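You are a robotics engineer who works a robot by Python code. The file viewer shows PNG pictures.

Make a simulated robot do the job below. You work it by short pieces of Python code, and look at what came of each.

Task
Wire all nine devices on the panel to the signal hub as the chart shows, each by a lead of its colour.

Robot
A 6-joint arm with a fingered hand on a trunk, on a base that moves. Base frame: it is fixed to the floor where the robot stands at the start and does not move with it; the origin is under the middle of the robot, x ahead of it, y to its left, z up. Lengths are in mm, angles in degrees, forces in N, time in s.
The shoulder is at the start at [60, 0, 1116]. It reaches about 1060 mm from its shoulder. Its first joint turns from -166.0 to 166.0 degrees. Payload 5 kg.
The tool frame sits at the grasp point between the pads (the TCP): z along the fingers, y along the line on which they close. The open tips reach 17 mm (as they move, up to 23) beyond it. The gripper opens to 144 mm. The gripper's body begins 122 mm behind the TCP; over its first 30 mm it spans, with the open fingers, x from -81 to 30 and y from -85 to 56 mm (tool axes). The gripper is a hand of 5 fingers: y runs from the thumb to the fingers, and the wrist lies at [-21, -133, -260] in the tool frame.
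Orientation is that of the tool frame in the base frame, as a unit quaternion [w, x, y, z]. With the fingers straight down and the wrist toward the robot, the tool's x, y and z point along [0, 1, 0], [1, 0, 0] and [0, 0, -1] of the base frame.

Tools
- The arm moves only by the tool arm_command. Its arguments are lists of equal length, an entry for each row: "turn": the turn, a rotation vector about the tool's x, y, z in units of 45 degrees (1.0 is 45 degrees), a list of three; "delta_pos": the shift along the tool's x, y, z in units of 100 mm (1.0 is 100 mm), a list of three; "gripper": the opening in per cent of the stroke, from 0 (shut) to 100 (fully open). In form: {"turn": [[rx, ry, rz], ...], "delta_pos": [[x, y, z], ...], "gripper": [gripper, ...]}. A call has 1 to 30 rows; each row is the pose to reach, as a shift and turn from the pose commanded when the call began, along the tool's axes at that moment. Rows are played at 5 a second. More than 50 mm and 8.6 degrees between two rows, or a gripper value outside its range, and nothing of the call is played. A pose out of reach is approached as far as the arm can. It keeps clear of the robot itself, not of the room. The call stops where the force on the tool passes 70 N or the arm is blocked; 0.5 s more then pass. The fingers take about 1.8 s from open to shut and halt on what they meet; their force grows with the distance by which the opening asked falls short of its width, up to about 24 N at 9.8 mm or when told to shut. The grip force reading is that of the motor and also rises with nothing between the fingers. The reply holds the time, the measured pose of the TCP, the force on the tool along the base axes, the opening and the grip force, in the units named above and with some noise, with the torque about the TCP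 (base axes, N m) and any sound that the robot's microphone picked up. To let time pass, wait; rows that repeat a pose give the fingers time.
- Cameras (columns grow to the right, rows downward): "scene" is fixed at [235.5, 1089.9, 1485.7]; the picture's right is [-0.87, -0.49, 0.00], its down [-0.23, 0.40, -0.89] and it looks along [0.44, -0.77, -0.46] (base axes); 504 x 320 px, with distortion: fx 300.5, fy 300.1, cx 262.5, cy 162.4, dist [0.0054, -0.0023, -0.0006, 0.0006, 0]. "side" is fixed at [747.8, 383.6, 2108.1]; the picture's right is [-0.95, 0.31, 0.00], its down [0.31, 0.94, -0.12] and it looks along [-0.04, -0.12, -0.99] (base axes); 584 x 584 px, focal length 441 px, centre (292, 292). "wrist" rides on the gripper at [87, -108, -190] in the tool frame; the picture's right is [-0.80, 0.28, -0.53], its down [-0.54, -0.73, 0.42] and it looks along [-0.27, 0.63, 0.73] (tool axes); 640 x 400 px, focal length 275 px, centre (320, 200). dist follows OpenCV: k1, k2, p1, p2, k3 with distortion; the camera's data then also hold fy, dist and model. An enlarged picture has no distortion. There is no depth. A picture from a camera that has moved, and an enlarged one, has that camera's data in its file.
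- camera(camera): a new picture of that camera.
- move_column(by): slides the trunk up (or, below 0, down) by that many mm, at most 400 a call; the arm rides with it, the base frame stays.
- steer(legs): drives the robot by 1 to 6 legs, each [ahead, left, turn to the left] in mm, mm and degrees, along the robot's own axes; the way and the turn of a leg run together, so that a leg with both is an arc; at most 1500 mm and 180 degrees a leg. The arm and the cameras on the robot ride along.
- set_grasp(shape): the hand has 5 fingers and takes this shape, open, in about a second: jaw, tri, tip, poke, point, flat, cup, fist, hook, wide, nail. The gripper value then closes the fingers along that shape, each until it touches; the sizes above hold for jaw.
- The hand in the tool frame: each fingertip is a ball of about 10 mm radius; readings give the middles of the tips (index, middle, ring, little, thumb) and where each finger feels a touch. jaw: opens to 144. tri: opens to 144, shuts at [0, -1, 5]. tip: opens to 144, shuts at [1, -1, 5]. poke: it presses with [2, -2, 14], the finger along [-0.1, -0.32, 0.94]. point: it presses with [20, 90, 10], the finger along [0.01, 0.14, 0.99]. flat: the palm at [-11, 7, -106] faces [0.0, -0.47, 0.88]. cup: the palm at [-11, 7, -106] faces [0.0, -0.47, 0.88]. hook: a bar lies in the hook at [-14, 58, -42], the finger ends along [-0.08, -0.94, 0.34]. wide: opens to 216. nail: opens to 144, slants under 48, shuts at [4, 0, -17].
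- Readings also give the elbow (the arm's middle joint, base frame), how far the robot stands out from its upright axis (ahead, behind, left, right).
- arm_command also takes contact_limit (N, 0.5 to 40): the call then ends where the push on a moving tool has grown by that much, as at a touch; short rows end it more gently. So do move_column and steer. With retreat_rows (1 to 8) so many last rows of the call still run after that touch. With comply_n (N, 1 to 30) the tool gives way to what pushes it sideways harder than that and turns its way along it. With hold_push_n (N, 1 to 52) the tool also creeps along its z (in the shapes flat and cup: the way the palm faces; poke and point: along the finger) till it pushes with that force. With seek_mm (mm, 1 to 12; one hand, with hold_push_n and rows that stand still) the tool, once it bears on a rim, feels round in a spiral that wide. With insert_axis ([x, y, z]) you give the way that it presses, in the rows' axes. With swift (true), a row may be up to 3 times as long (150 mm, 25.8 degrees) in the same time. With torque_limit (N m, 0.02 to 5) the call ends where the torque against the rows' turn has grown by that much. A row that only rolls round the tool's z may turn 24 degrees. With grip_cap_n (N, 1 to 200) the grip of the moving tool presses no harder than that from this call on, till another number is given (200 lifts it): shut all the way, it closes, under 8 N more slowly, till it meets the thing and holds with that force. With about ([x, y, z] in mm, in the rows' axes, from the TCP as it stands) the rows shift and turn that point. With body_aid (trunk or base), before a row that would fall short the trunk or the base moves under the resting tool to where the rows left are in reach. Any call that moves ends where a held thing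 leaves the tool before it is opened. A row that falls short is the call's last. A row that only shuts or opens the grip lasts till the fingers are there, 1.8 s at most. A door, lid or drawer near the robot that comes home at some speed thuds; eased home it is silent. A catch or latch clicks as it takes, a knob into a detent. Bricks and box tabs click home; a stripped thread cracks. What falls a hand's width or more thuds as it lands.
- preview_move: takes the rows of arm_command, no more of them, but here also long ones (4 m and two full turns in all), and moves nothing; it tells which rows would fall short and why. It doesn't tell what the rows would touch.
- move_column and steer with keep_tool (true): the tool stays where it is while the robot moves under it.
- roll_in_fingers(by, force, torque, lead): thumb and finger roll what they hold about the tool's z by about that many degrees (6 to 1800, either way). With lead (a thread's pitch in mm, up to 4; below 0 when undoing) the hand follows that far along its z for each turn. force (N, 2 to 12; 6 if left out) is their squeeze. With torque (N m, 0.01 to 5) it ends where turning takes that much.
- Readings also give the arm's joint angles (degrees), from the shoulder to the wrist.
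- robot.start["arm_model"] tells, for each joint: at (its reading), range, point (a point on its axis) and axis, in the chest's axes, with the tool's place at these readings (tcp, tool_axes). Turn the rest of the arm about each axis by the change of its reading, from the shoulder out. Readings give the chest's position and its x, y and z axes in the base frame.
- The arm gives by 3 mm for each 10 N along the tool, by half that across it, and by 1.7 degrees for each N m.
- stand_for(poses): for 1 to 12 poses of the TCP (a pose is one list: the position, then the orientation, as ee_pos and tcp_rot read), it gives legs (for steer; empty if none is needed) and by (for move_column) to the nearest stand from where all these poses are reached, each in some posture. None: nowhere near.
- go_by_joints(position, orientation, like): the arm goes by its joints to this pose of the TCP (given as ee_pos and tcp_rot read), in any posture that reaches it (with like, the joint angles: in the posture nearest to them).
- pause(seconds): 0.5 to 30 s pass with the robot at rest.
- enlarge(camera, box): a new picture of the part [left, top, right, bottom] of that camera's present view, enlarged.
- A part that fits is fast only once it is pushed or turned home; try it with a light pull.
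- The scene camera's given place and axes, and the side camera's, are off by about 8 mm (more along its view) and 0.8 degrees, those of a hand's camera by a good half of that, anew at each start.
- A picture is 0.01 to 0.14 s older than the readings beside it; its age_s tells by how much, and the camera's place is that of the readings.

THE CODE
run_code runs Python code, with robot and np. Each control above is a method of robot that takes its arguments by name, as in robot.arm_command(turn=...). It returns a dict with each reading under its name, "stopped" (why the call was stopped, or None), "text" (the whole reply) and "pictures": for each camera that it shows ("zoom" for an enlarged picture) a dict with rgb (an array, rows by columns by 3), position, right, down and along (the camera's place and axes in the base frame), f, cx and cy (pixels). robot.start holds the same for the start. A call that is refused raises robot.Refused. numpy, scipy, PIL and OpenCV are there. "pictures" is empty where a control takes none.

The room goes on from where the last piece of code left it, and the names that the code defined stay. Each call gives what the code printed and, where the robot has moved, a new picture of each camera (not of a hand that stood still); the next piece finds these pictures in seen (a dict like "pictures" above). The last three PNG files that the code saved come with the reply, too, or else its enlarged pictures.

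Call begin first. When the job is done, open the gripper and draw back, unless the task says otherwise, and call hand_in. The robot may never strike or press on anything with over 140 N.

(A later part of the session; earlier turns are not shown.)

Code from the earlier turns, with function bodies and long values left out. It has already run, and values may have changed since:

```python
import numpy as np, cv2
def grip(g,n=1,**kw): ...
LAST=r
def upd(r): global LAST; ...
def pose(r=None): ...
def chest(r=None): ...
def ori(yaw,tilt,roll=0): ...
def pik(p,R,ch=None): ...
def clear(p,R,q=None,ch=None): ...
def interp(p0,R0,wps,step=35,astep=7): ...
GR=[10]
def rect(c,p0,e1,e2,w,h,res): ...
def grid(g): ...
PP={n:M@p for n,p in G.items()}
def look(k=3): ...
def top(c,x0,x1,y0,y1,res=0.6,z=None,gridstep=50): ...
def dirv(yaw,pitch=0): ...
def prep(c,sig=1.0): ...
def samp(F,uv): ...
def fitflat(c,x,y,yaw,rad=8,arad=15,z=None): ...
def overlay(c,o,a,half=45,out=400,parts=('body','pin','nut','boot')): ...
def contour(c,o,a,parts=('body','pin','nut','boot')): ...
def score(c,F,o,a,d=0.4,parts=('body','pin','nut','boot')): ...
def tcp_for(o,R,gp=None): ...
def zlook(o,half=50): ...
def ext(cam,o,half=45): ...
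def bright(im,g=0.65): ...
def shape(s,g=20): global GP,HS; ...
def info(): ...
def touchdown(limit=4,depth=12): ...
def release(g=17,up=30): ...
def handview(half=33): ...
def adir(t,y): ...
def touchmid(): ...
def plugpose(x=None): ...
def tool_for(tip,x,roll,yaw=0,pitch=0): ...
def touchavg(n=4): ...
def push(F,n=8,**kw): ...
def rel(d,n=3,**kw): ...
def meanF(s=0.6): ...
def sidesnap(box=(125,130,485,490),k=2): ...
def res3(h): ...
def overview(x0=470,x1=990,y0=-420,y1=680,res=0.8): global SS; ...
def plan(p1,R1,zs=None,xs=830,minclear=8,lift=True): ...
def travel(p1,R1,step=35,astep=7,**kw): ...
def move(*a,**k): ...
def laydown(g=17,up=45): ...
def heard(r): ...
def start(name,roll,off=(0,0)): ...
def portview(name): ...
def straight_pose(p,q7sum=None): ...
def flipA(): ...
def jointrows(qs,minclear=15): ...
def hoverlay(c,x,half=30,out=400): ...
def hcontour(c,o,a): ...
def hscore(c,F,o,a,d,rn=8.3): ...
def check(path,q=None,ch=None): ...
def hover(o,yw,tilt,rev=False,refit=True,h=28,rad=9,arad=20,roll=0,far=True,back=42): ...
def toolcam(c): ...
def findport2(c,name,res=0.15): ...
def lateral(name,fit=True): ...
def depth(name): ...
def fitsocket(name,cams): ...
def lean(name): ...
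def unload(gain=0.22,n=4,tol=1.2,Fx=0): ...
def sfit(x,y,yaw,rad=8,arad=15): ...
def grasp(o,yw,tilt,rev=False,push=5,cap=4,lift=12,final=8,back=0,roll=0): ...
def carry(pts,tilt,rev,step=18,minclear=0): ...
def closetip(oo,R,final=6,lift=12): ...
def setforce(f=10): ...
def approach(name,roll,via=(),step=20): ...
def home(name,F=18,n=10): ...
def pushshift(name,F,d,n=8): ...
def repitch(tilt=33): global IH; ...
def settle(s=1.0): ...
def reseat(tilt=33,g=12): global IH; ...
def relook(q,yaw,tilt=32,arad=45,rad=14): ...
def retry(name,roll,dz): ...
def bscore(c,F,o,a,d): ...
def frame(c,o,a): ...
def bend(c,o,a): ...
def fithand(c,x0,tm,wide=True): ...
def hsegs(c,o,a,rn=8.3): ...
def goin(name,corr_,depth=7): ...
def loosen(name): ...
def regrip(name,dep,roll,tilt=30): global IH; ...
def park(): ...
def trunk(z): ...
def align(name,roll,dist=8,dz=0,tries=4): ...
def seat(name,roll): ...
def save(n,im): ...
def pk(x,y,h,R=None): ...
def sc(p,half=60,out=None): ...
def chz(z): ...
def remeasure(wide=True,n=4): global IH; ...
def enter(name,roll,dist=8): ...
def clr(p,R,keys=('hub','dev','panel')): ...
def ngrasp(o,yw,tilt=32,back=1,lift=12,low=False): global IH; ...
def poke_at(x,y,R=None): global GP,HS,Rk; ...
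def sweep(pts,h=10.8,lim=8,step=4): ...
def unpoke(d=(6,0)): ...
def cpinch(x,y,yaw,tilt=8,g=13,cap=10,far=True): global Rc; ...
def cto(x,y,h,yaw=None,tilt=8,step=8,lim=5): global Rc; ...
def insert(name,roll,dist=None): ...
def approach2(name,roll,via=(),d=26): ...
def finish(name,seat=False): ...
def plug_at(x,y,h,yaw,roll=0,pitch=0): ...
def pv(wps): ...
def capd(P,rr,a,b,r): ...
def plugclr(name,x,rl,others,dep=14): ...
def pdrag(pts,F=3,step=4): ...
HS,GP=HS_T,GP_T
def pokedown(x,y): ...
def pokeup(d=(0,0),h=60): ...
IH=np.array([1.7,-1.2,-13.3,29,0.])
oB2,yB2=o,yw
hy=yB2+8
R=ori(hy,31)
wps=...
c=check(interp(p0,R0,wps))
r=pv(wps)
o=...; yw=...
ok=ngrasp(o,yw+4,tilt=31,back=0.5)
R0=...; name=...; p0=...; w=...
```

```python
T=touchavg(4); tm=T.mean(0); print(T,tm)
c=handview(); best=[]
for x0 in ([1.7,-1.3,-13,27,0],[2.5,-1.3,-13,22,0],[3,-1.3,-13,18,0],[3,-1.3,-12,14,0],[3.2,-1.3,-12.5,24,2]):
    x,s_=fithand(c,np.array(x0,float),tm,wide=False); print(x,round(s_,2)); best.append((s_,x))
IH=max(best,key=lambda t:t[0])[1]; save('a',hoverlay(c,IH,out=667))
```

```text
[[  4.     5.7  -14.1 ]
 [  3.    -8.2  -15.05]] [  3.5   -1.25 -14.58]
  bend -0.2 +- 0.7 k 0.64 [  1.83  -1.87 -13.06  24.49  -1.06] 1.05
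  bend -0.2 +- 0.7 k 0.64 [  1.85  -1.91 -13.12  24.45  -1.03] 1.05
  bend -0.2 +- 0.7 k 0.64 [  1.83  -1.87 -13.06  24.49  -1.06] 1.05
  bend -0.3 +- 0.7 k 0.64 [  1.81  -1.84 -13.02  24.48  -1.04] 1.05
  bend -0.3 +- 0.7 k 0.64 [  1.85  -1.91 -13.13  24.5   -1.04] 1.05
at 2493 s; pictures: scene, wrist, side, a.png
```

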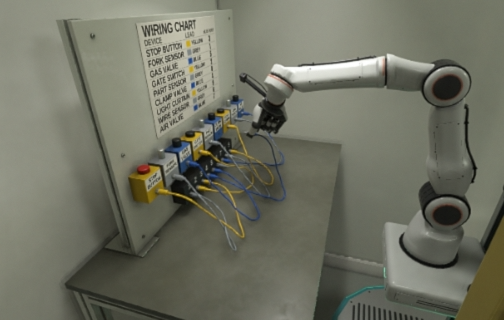

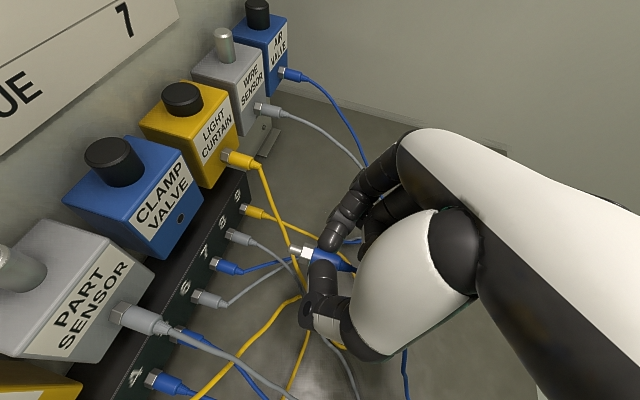

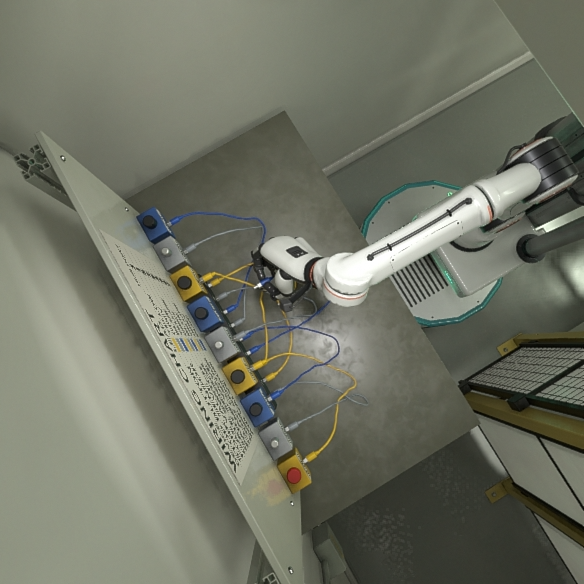

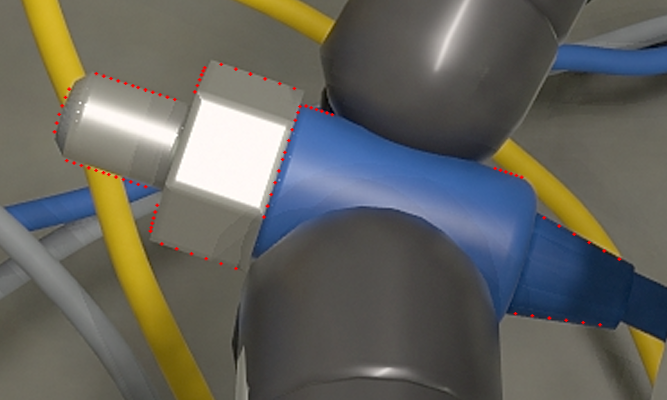

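```python
roll=5
save('a',approach(name,roll,step=10)); info()
save('b',sc(np.array([790,80,950.]),200))
```

```text
bend -0.9 +- 0.7 k 0.69 in hand [  2.07  -1.79 -12.37  23.95   1.21] 1.04 touch [  3.5   -1.45 -13.75] 13.3 w 6.4 9.2
  w 6.4 gf 9.2 touch [[4.5, 5.4, -13.0], None, None, None, [3.0, -8.2, -14.8]] meanF [-0.1  0.2 -0.7] snd []
at 2497 s; pictures: scene, wrist, side, a.png, b.png
```

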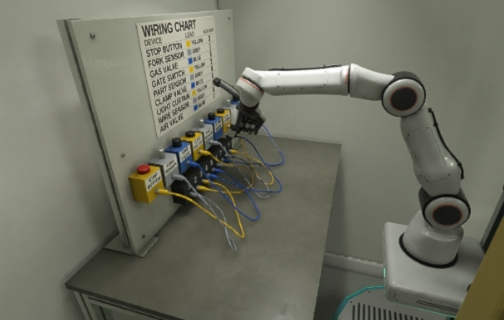

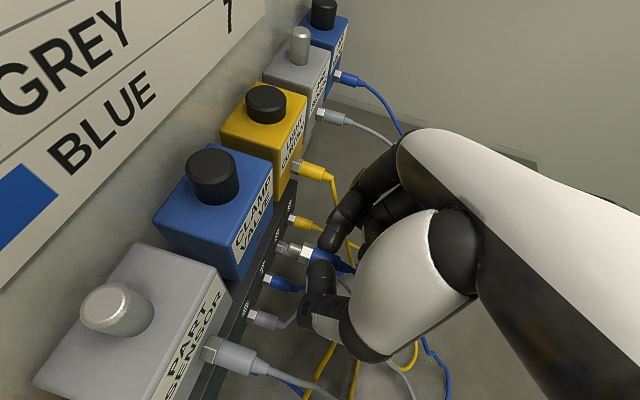

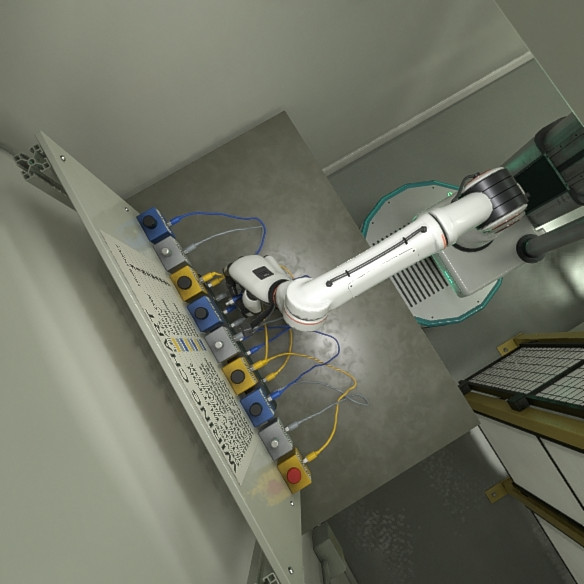

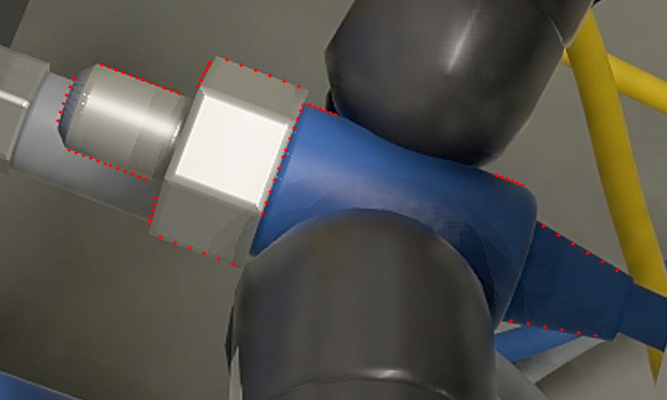

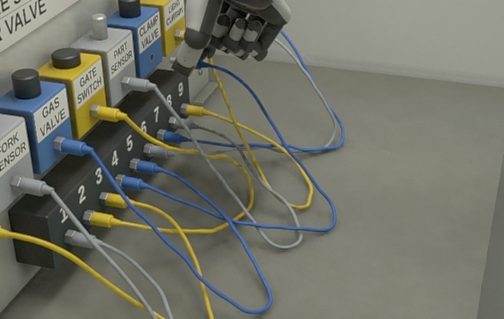

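```python
res=insert(name,roll); print(res)
```

```text
clear [('hub', 62.3, 0), ('dev', 6.2, 0), ('panel', 44.1, 18)] (6.2, 'dev', 0)
  bend 0.3 +- 0.7 k 0.63 in hand [  1.88  -1.92 -12.82  23.66  -0.51] 1.05 touch [  3.4   -1.45 -14.35] 13.3 w 6.4 8.6
 lateral -1.30 along [ 0.    0.93 -0.38] score 0.88 port seen [0.   1.38 2.46] tip [-15.36  -0.13   2.19] dir [1.   0.03 0.01]
after [5.71 0.05 0.09] F [-1.16 -0.17 -0.35] stopped []
 deepen [ 6.73  0.35 -0.5 ] [-7.72  0.34 -0.1 ] []
entered True
  w 6.0 gf 16.3 touch [[3.4, 4.9, -13.7], None, None, None, [3.8, -8.1, -12.6]] meanF [-6.3  0.2 -0.1] snd []
 push [13.08 -0.42  0.1 ] [-24.28  -0.26  -1.1 ] ['heard: snap'] None
  w 5.7 gf 23.9 touch [[5.9, 6.0, -10.6], None, None, None, [3.8, -7.2, -11.5]] meanF [-17.5  -0.4  -0.4] snd ['heard: snap']
snap True
 pull [3.68 0.16 1.39] moved -3.0 FAST
True
at 2516 s; pictures: scene, wrist, side, b.png, c.png
```

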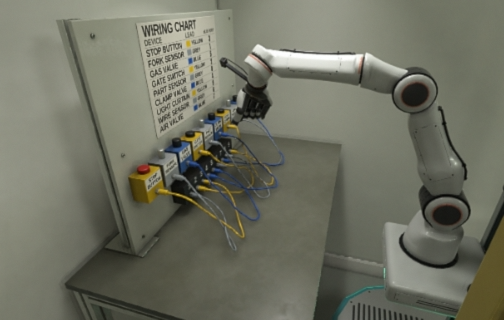

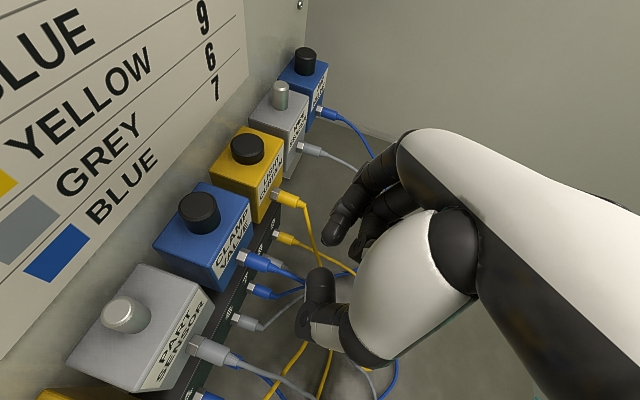

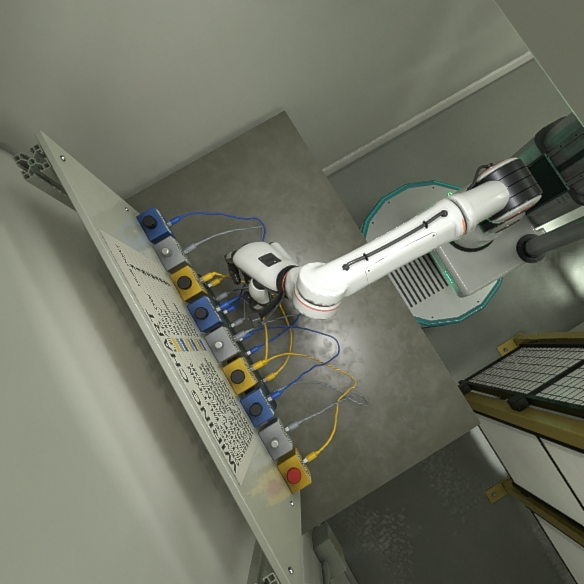

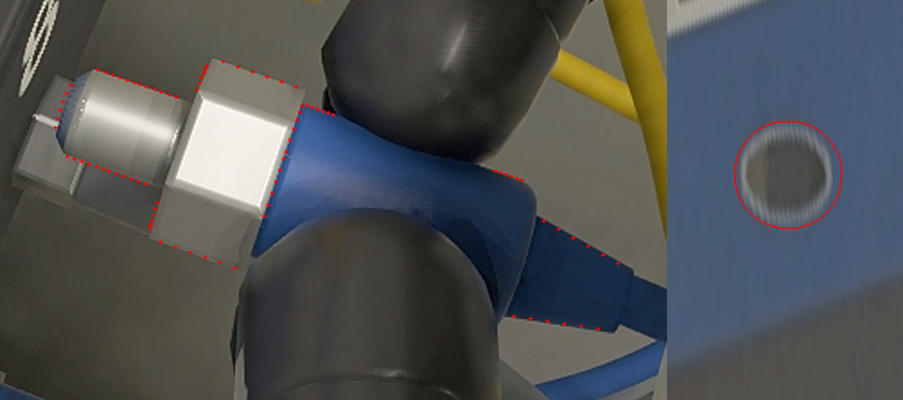

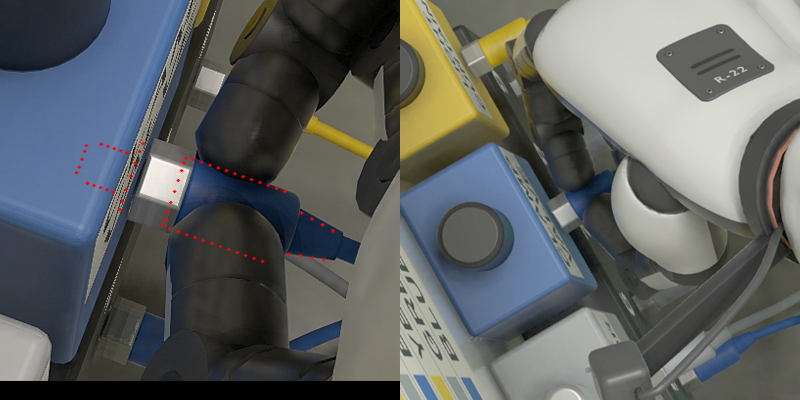

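```python
p,R=pose(); move([(p+[-20,0,40],R),(p+[-80,0,60],R)],step=15); trunk(1000); park()
im=overview(640,1000,-320,540,0.6); save('a',im)
save('b',top(SS,880,1000,-250,500,0.45,z=1045.2,gridstep=0))
save('c',top(SS,880,960,-80,330,0.28,z=930.5,gridstep=0))
```

```text
at 2525 s; pictures: scene, wrist, side, a.png, b.png, c.png
```

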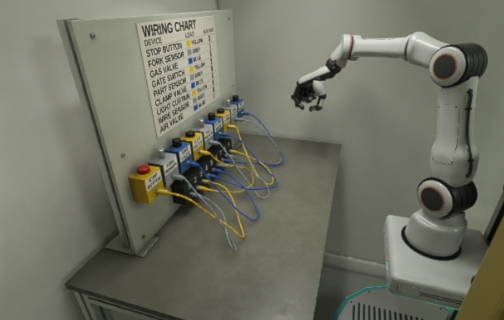

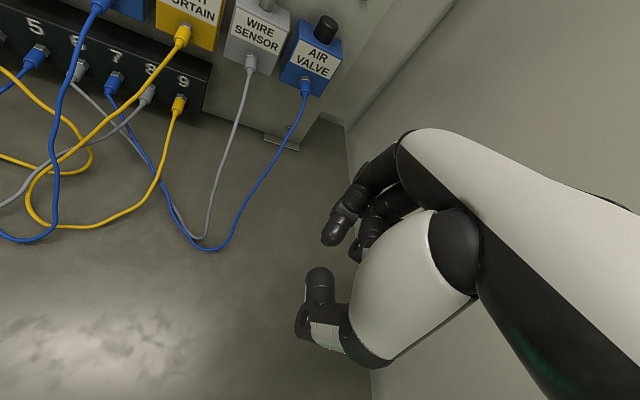

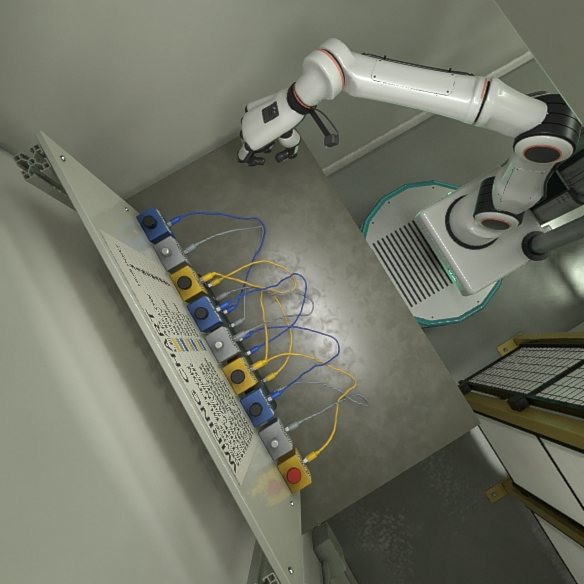

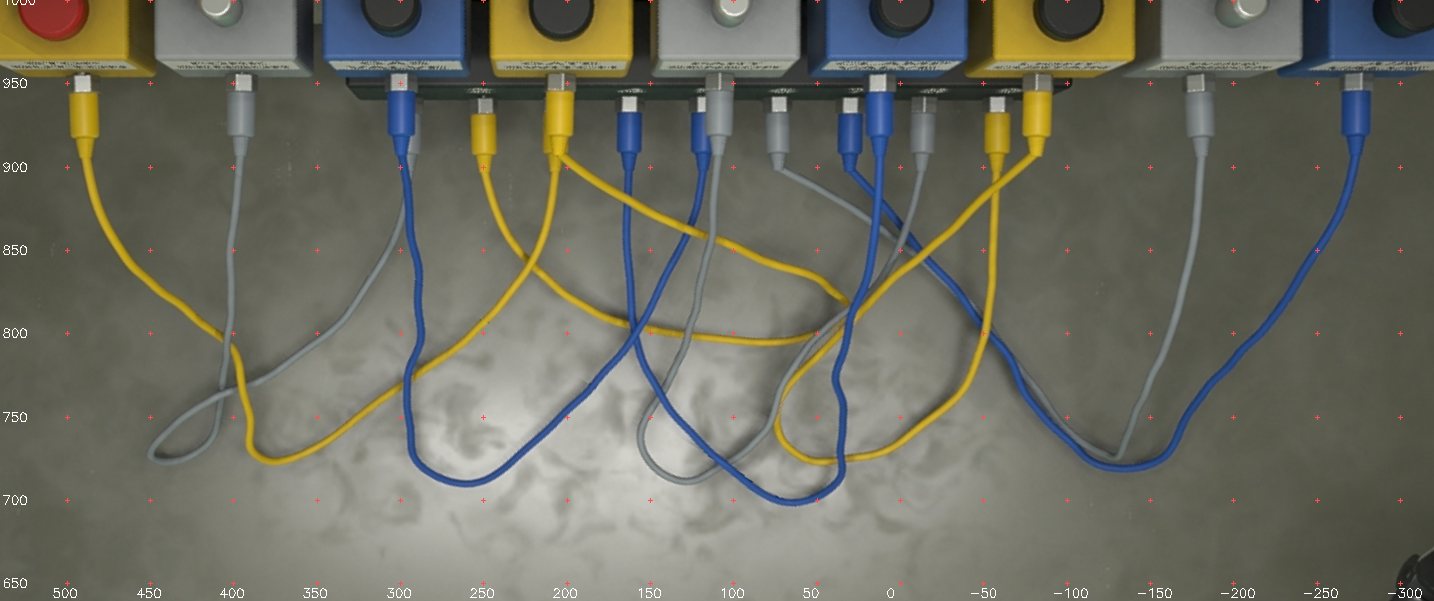

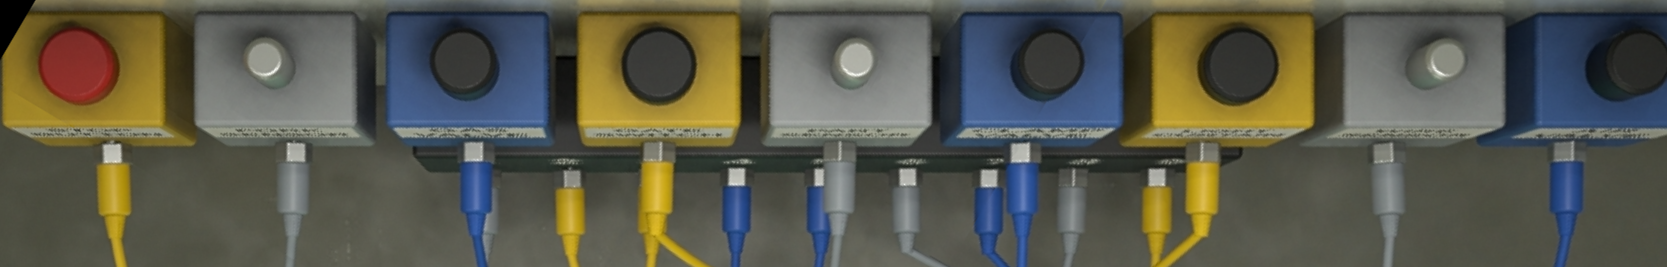

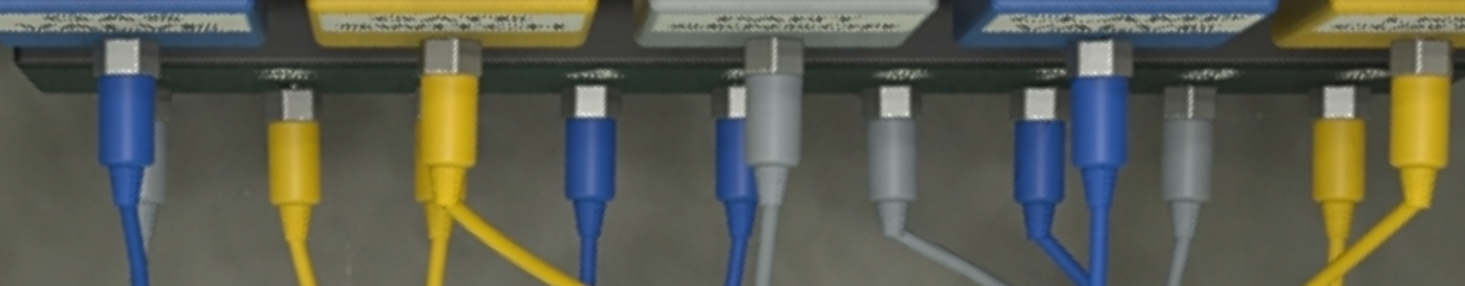

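```python
ims=[]
for n in ('d1','d2','d6','d9','h2','h4','h7','h9'):
    c=ext('side',PP[n]-[12,0,0],26); im=cv2.resize(c['rgb'],(330,330),interpolation=cv2.INTER_AREA); cv2.putText(im,n,(5,20),0,0.7,(255,255,255),2); ims.append(im)
save('a',np.vstack([np.hstack(ims[:4]),np.hstack(ims[4:])]))
save('b',cv2.resize(robot.enlarge(camera='scene',box=[110,5,270,140])['pictures']['zoom']['rgb'],None,fx=2,fy=2,interpolation=cv2.INTER_CUBIC))
save('c',cv2.resize(robot.enlarge(camera='scene',box=[120,90,300,255])['pictures']['zoom']['rgb'],None,fx=2.5,fy=2.5,interpolation=cv2.INTER_CUBIC))
```

```text
at 2525 s; pictures: a.png, b.png, c.png
```

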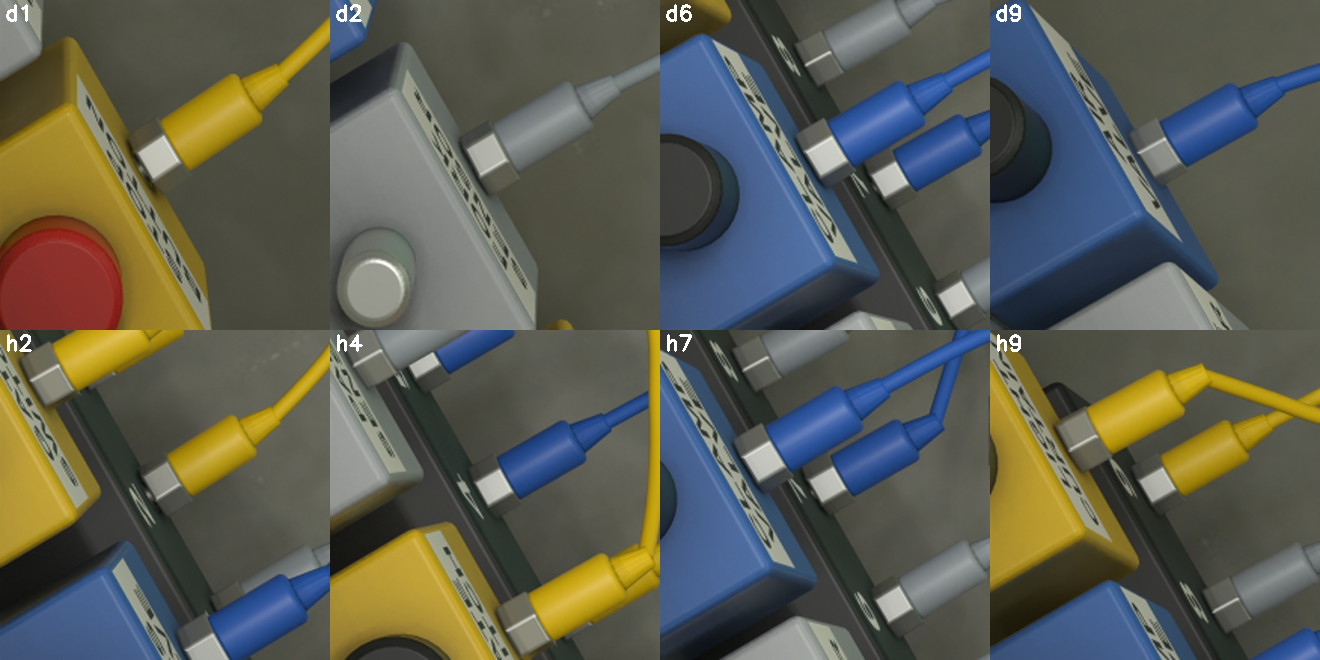

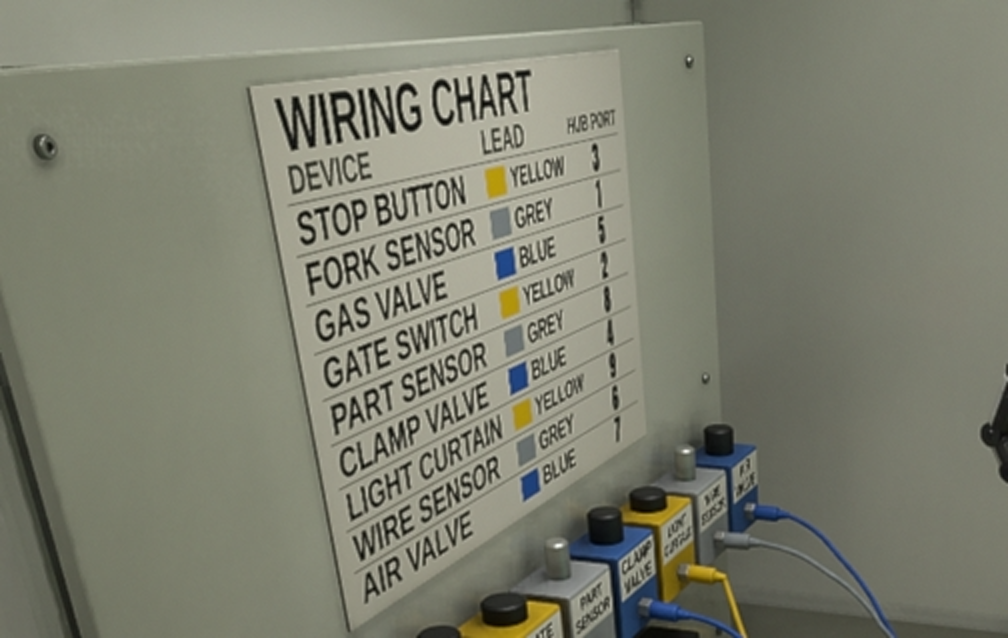

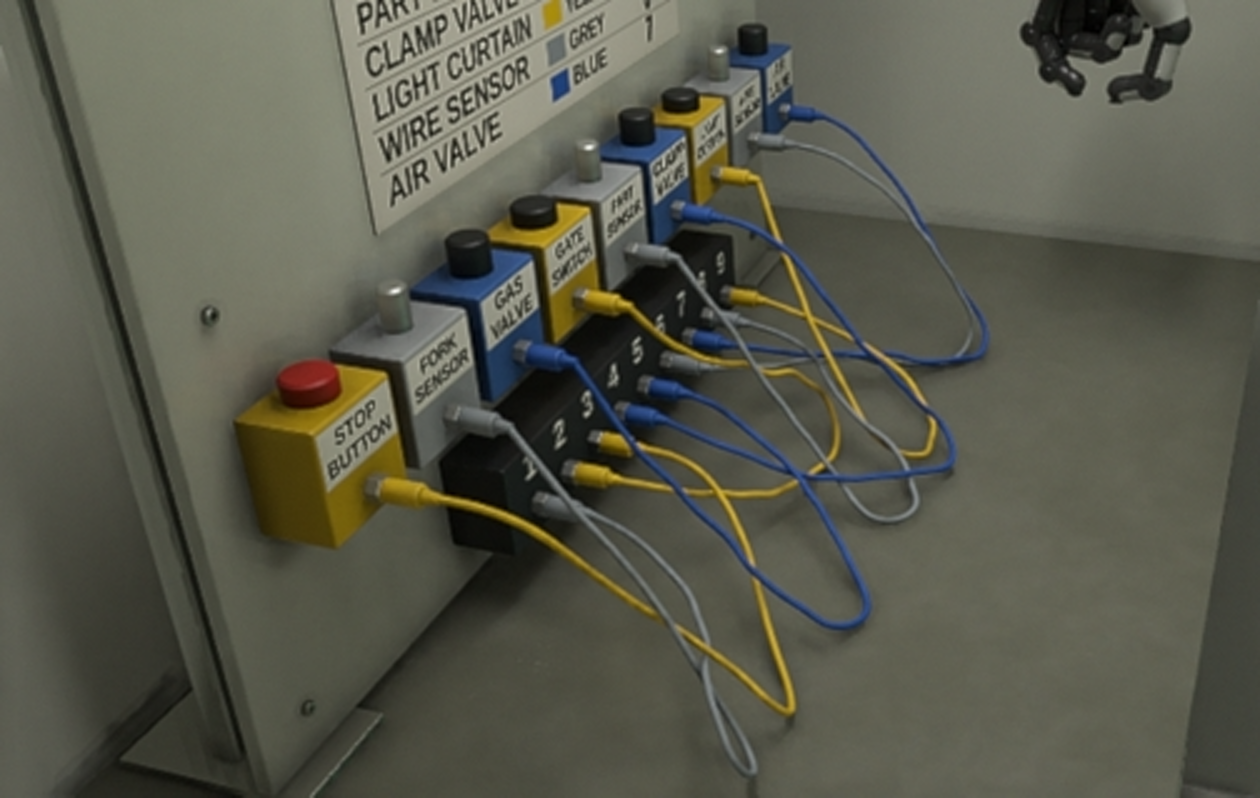

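```python
name='d1'; roll=4; IH=np.array([2.5,-1.5,-16.3,30,0.])
pg,Rg=tool_for(PP[name]+[10,0,-0.5],IH,roll)
print(pik(pg,Rg),clear(pg,Rg),clr(pg,Rg),plugclr(name,IH,roll,['d2']))
pre=pg-Rg[:,2]*28; pre2=pre+[-50,0,35]
print(clear(pre,Rg),clear(pre2,Rg))
travel(pre2+[-40,0,20],Rg,xs=800); move([(pre2,Rg),(pre,Rg)],step=12,minclear=0); settle(0.8)
c=zlook(PP[name]-[12,0,0],40); save('a',c['rgb'])
```

```text
[([-34, 62, 15, -85, 121, 86], 13), ([-34, 62, 15, 178, -121, -12], -14)] (12.6, 'dev', 3) [('hub', 96.8, 0), ('dev', 12.6, 3), ('panel', 65.7, 3)] [('d2', 15.7, 0), ('dev', 8.7, 0)]
(25.6, 'dev', 3) (75.7, 'dev', 3)
at 2534 s; pictures: scene, wrist, side, a.png
```

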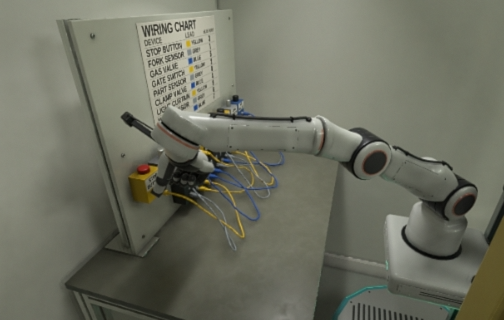

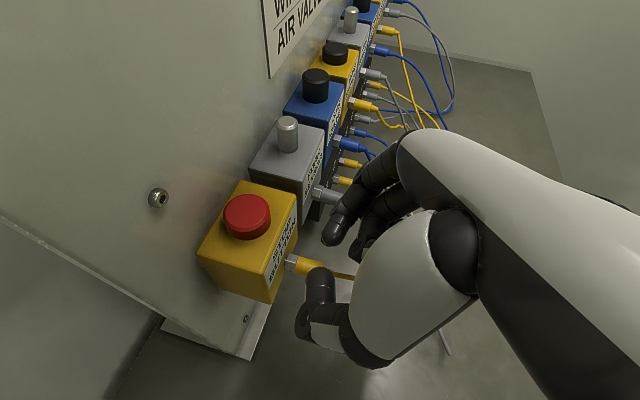

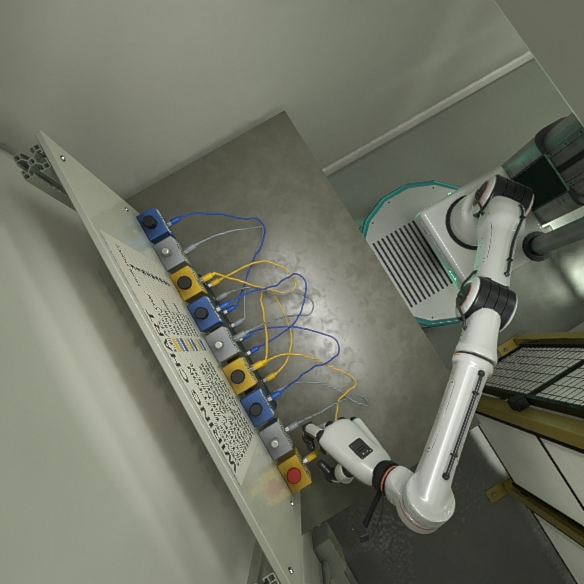

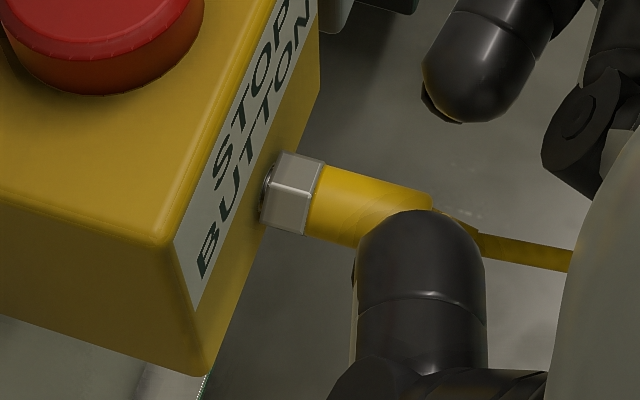

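```python
move([(pre2,Rg)],step=15,minclear=0); trunk(1110)
print(pik(pg,Rg)); move([(pre,Rg)],step=12,minclear=0); settle(0.5)
regrip(name,10,roll)
t=LAST.get('touch'); print(t)
F=meanF(0.5); d0=depth(name)[0]
if t and t[0] and t[4]:
    for i in range(6):
        rel([max(-4,min(-1.2,(F[0]-5)*0.25)),0,0],2); F=meanF(0.5); print(F,round(depth(name)[0]-d0,1))
        if F[0]>4.5 or depth(name)[0]<d0-5: break
save('a',zlook(PP[name]-[8,0,0],25)['rgb'])
```

```text
[([-34, 54, 45, -73, 98, 112], 43), ([-34, 54, 45, 166, -98, -8], -2)]
 regrip at [11.03  2.41  0.11] None
 unloaded [-0.3  -0.62 -0.21]
  w 10.2 gf 12.0 touch [[4.6, 8.7, -16.0], None, None, None, [3.4, -5.5, -17.6]] meanF [ 0.1 -1.   0.1] snd []
[[4.6, 8.7, -16.0], None, None, None, [3.4, -5.5, -17.6]]
[ 6.84  0.45 -0.2 ] -1.2
at 2549 s; pictures: scene, wrist, side, a.png
```

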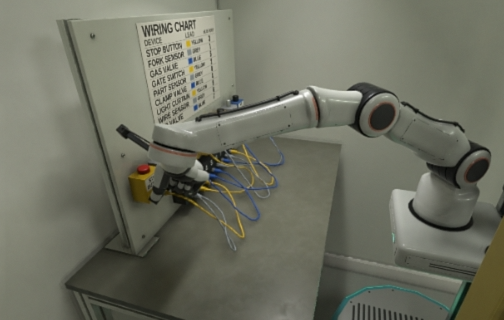

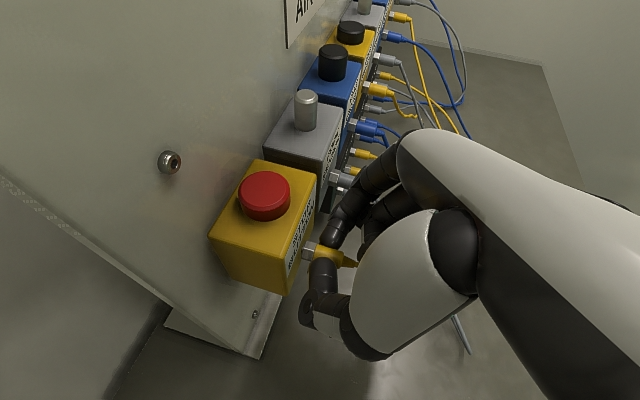

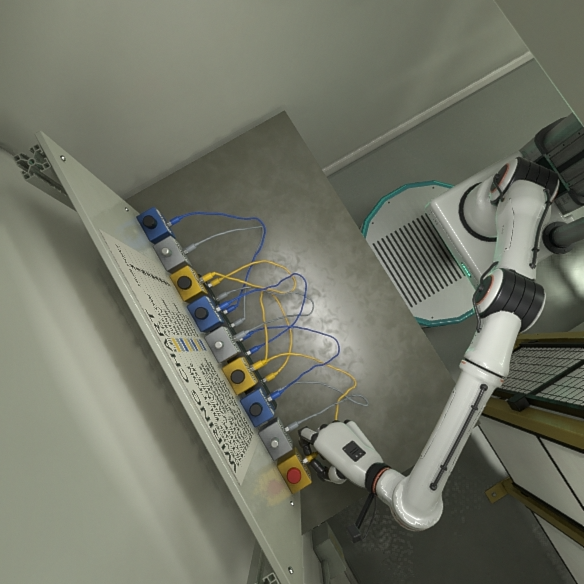

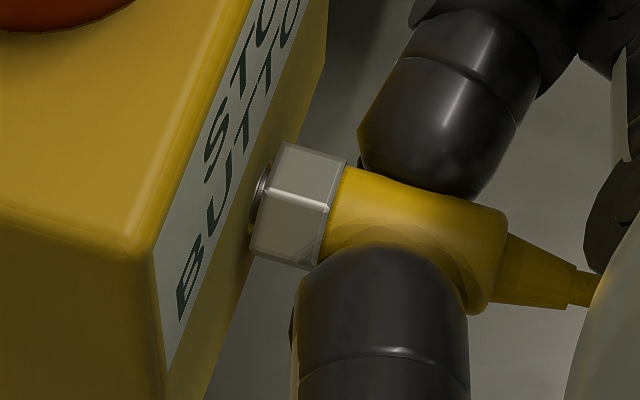

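```python
rel([1.5,0,0],1)
pushshift(name,20,[0,0,0],n=9)
a=zlook(PP[name]-[8,0,0],25)['rgb']
upd(grip(0,1,grip_cap_n=12)); unload(n=4,tol=1.5)
save('a',np.hstack([a,zlook(PP[name]-[8,0,0],25)['rgb']])); info()
```

```text
push [15.34  2.62  2.01] [-18.84  -0.28  -0.6 ] [] None
  w 8.9 gf 23.7 touch [[4.8, 9.3, -13.3], None, None, None, [2.1, -5.5, -14.9]] meanF [-15.4  -1.3   0.1] snd []
 unloaded [-2.    1.36  0.98]
  w 8.7 gf 11.7 touch [[3.6, 8.4, -15.6], None, None, None, [1.2, -5.0, -16.9]] meanF None snd []
at 2557 s; pictures: scene, wrist, side, a.png
```

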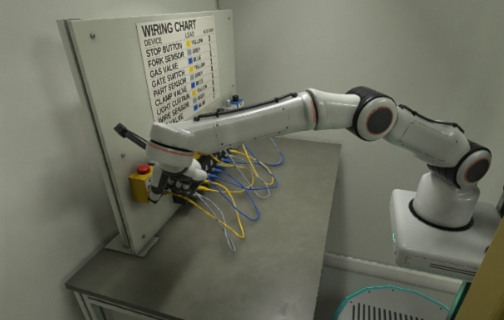

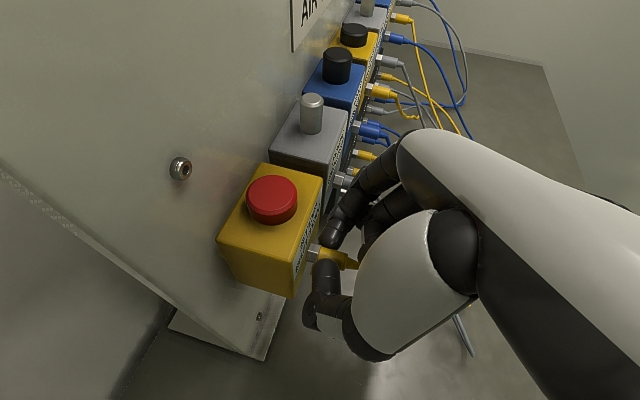

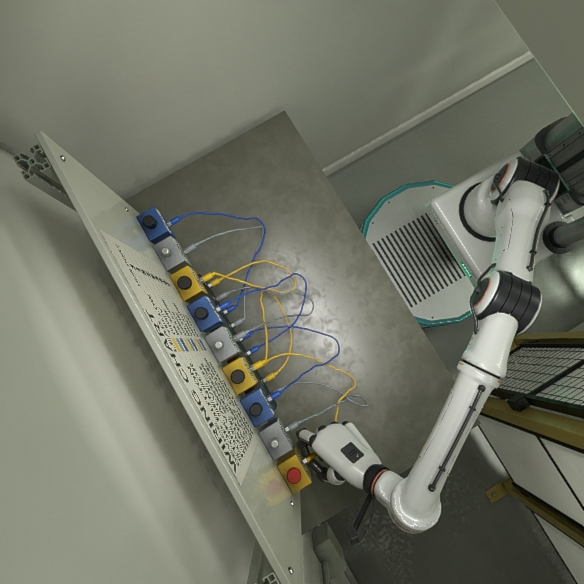

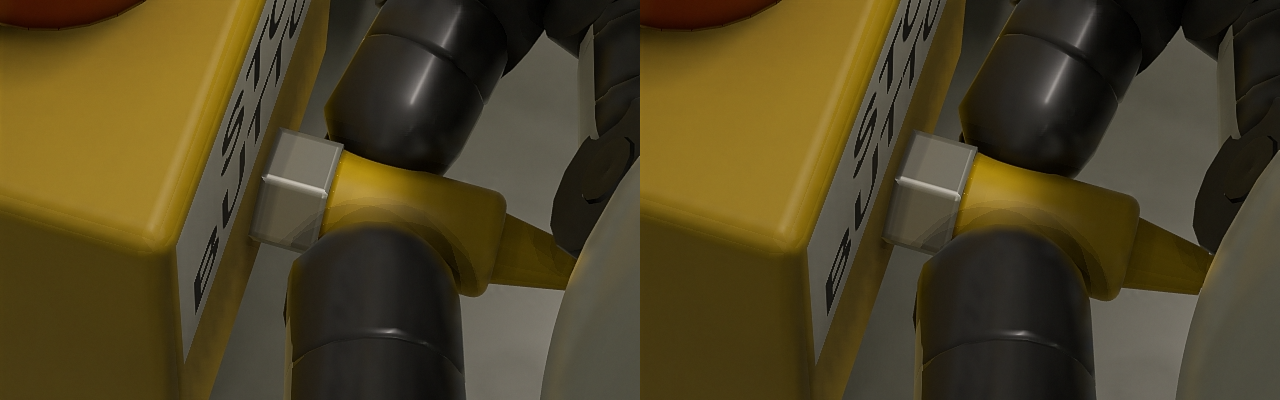

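```python
F=meanF(0.5); d0=depth(name)[0]
for i in range(6):
    rel([max(-3,min(-0.8,(F[0]-5)*0.18)),0,0],2); F=meanF(0.5); print(F,round(depth(name)[0]-d0,1))
    if F[0]>4.5 or depth(name)[0]<d0-5: break
settle(1.5); print(meanF(0.5))
save('a',zlook(PP[name]-[8,0,0],25)['rgb'])
```

```text
[ 1.2  -1.73  0.92] -0.5
[ 1.87 -2.08  0.78] 0.1
[ 5.81 -1.04  0.73] -0.2
[ 5.97 -1.47  0.49]
at 2562 s; pictures: scene, wrist, side, a.png
```

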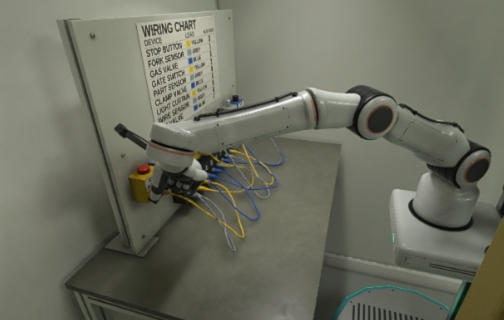

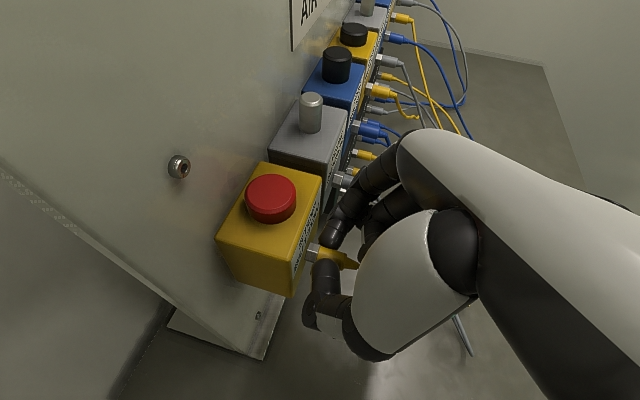

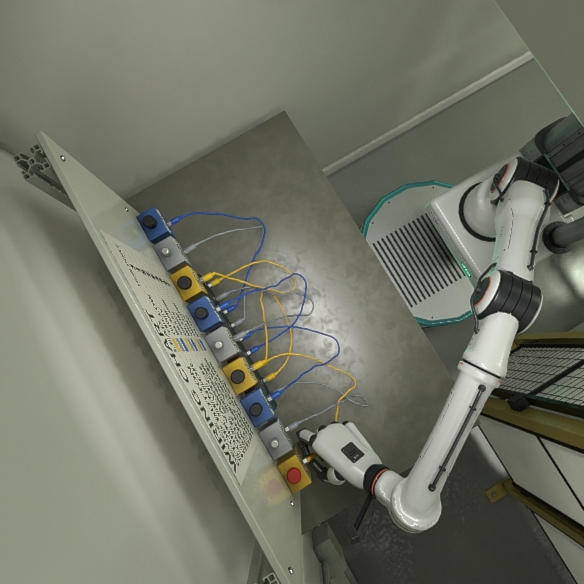

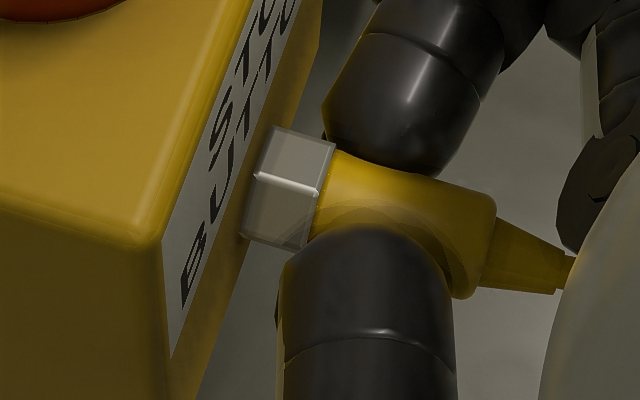

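```python
rel([2.0,0,0],1); print(meanF(0.5))
GR[0]=15; upd(grip(15,3,grip_cap_n=10))
p,R=pose(); r=move([(p-R[:,2]*28,R)],step=6,force=True,contact_limit=8); print(r['stopped'])
p,R=pose(); move([(p+[-50,0,35],R)],step=20,minclear=-5); settle(0.5)
# camera positions that would see the hub plugs side-on
print(HS.round())
c=zlook(PP['d1']-[8,0,0],25); print(c['position'],pose()[0]); save('a',c['rgb'])
```

```text
[ 1.17 -2.2   0.68]
None
[[   3.   45.  -24.   12.]
 [   5.   62.  -62.   13.]
 [   8.   45. -105.   16.]
 [   3.  -48.  -22.   13.]
 [   8.  -60.  -60.   17.]
 [  10.  -45. -110.   24.]
 [ -15.   45.  -55.   13.]
 [ -13.   12.  -45.   12.]
 [ -42.   45.  -62.   13.]
 [ -36.    8.  -55.   12.]
 [ -68.   40.  -70.   13.]
 [ -58.    5.  -65.   12.]
 [  -5.   20. -125.   35.]
 [ -45.   20. -125.   35.]
 [ -20.  -30. -155.   48.]
 [ -21.  -70. -178.   45.]
 [ -21. -100. -218.   55.]
 [ -21. -133. -260.   68.]
 [  90. -116. -199.   24.]]
[ 844.1   542.74 1309.38] [ 858.77  451.04 1090.9 ]
at 2569 s; pictures: scene, wrist, side, a.png
```

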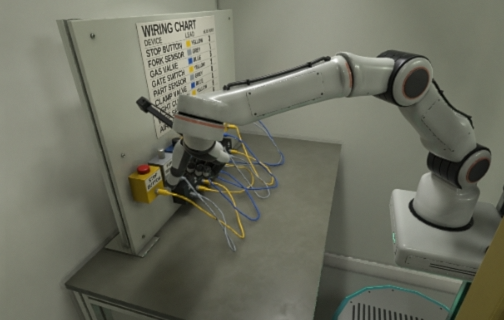

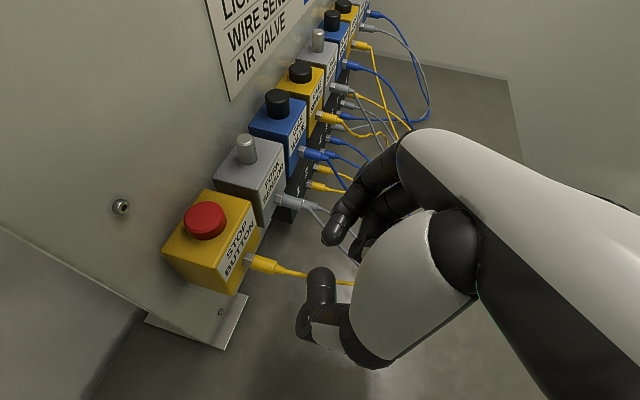

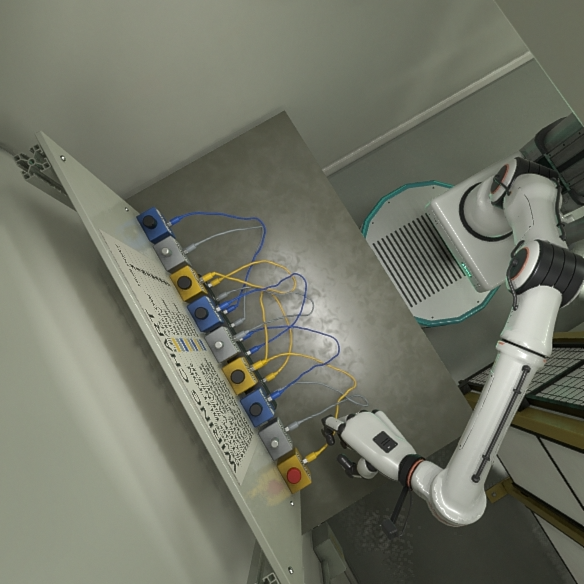

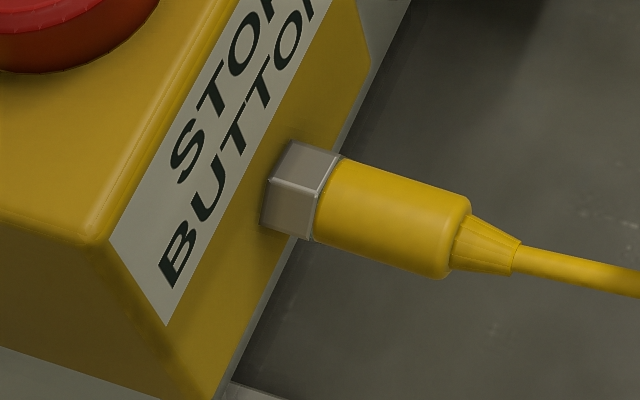

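```python
ims={}
R=ori(0,12)
def shot(ns):
    settle(0.8)
    for n in ns:
        c=zlook(PP[n]-[10,0,0],20); im=rect(c,PP[n]-[12,0,0],[-1,0,0],[0,1,0],56,36,0.14).copy(); im=bright(im)
        cv2.putText(im,n,(5,20),0,0.7,(255,255,255),2); ims[n]=im
move([(np.array([850,420,1115.]),ori(0,20)),(np.array([868,290,1112.]),R)],step=20,minclear=10); shot(['h1','h2','h3','h4'])
move([(np.array([868,150,1112.]),R)],step=20,minclear=10); shot(['h5','h6'])
move([(np.array([868,30,1112.]),R)],step=20,minclear=10); shot(['h7','h8','h9'])
L=[ims['h%d'%i] for i in range(1,10)]
save('a',np.vstack([np.hstack(L[i:i+3]) for i in (0,3,6)]))
```

```text
at 2578 s; pictures: scene, wrist, side, a.png
```

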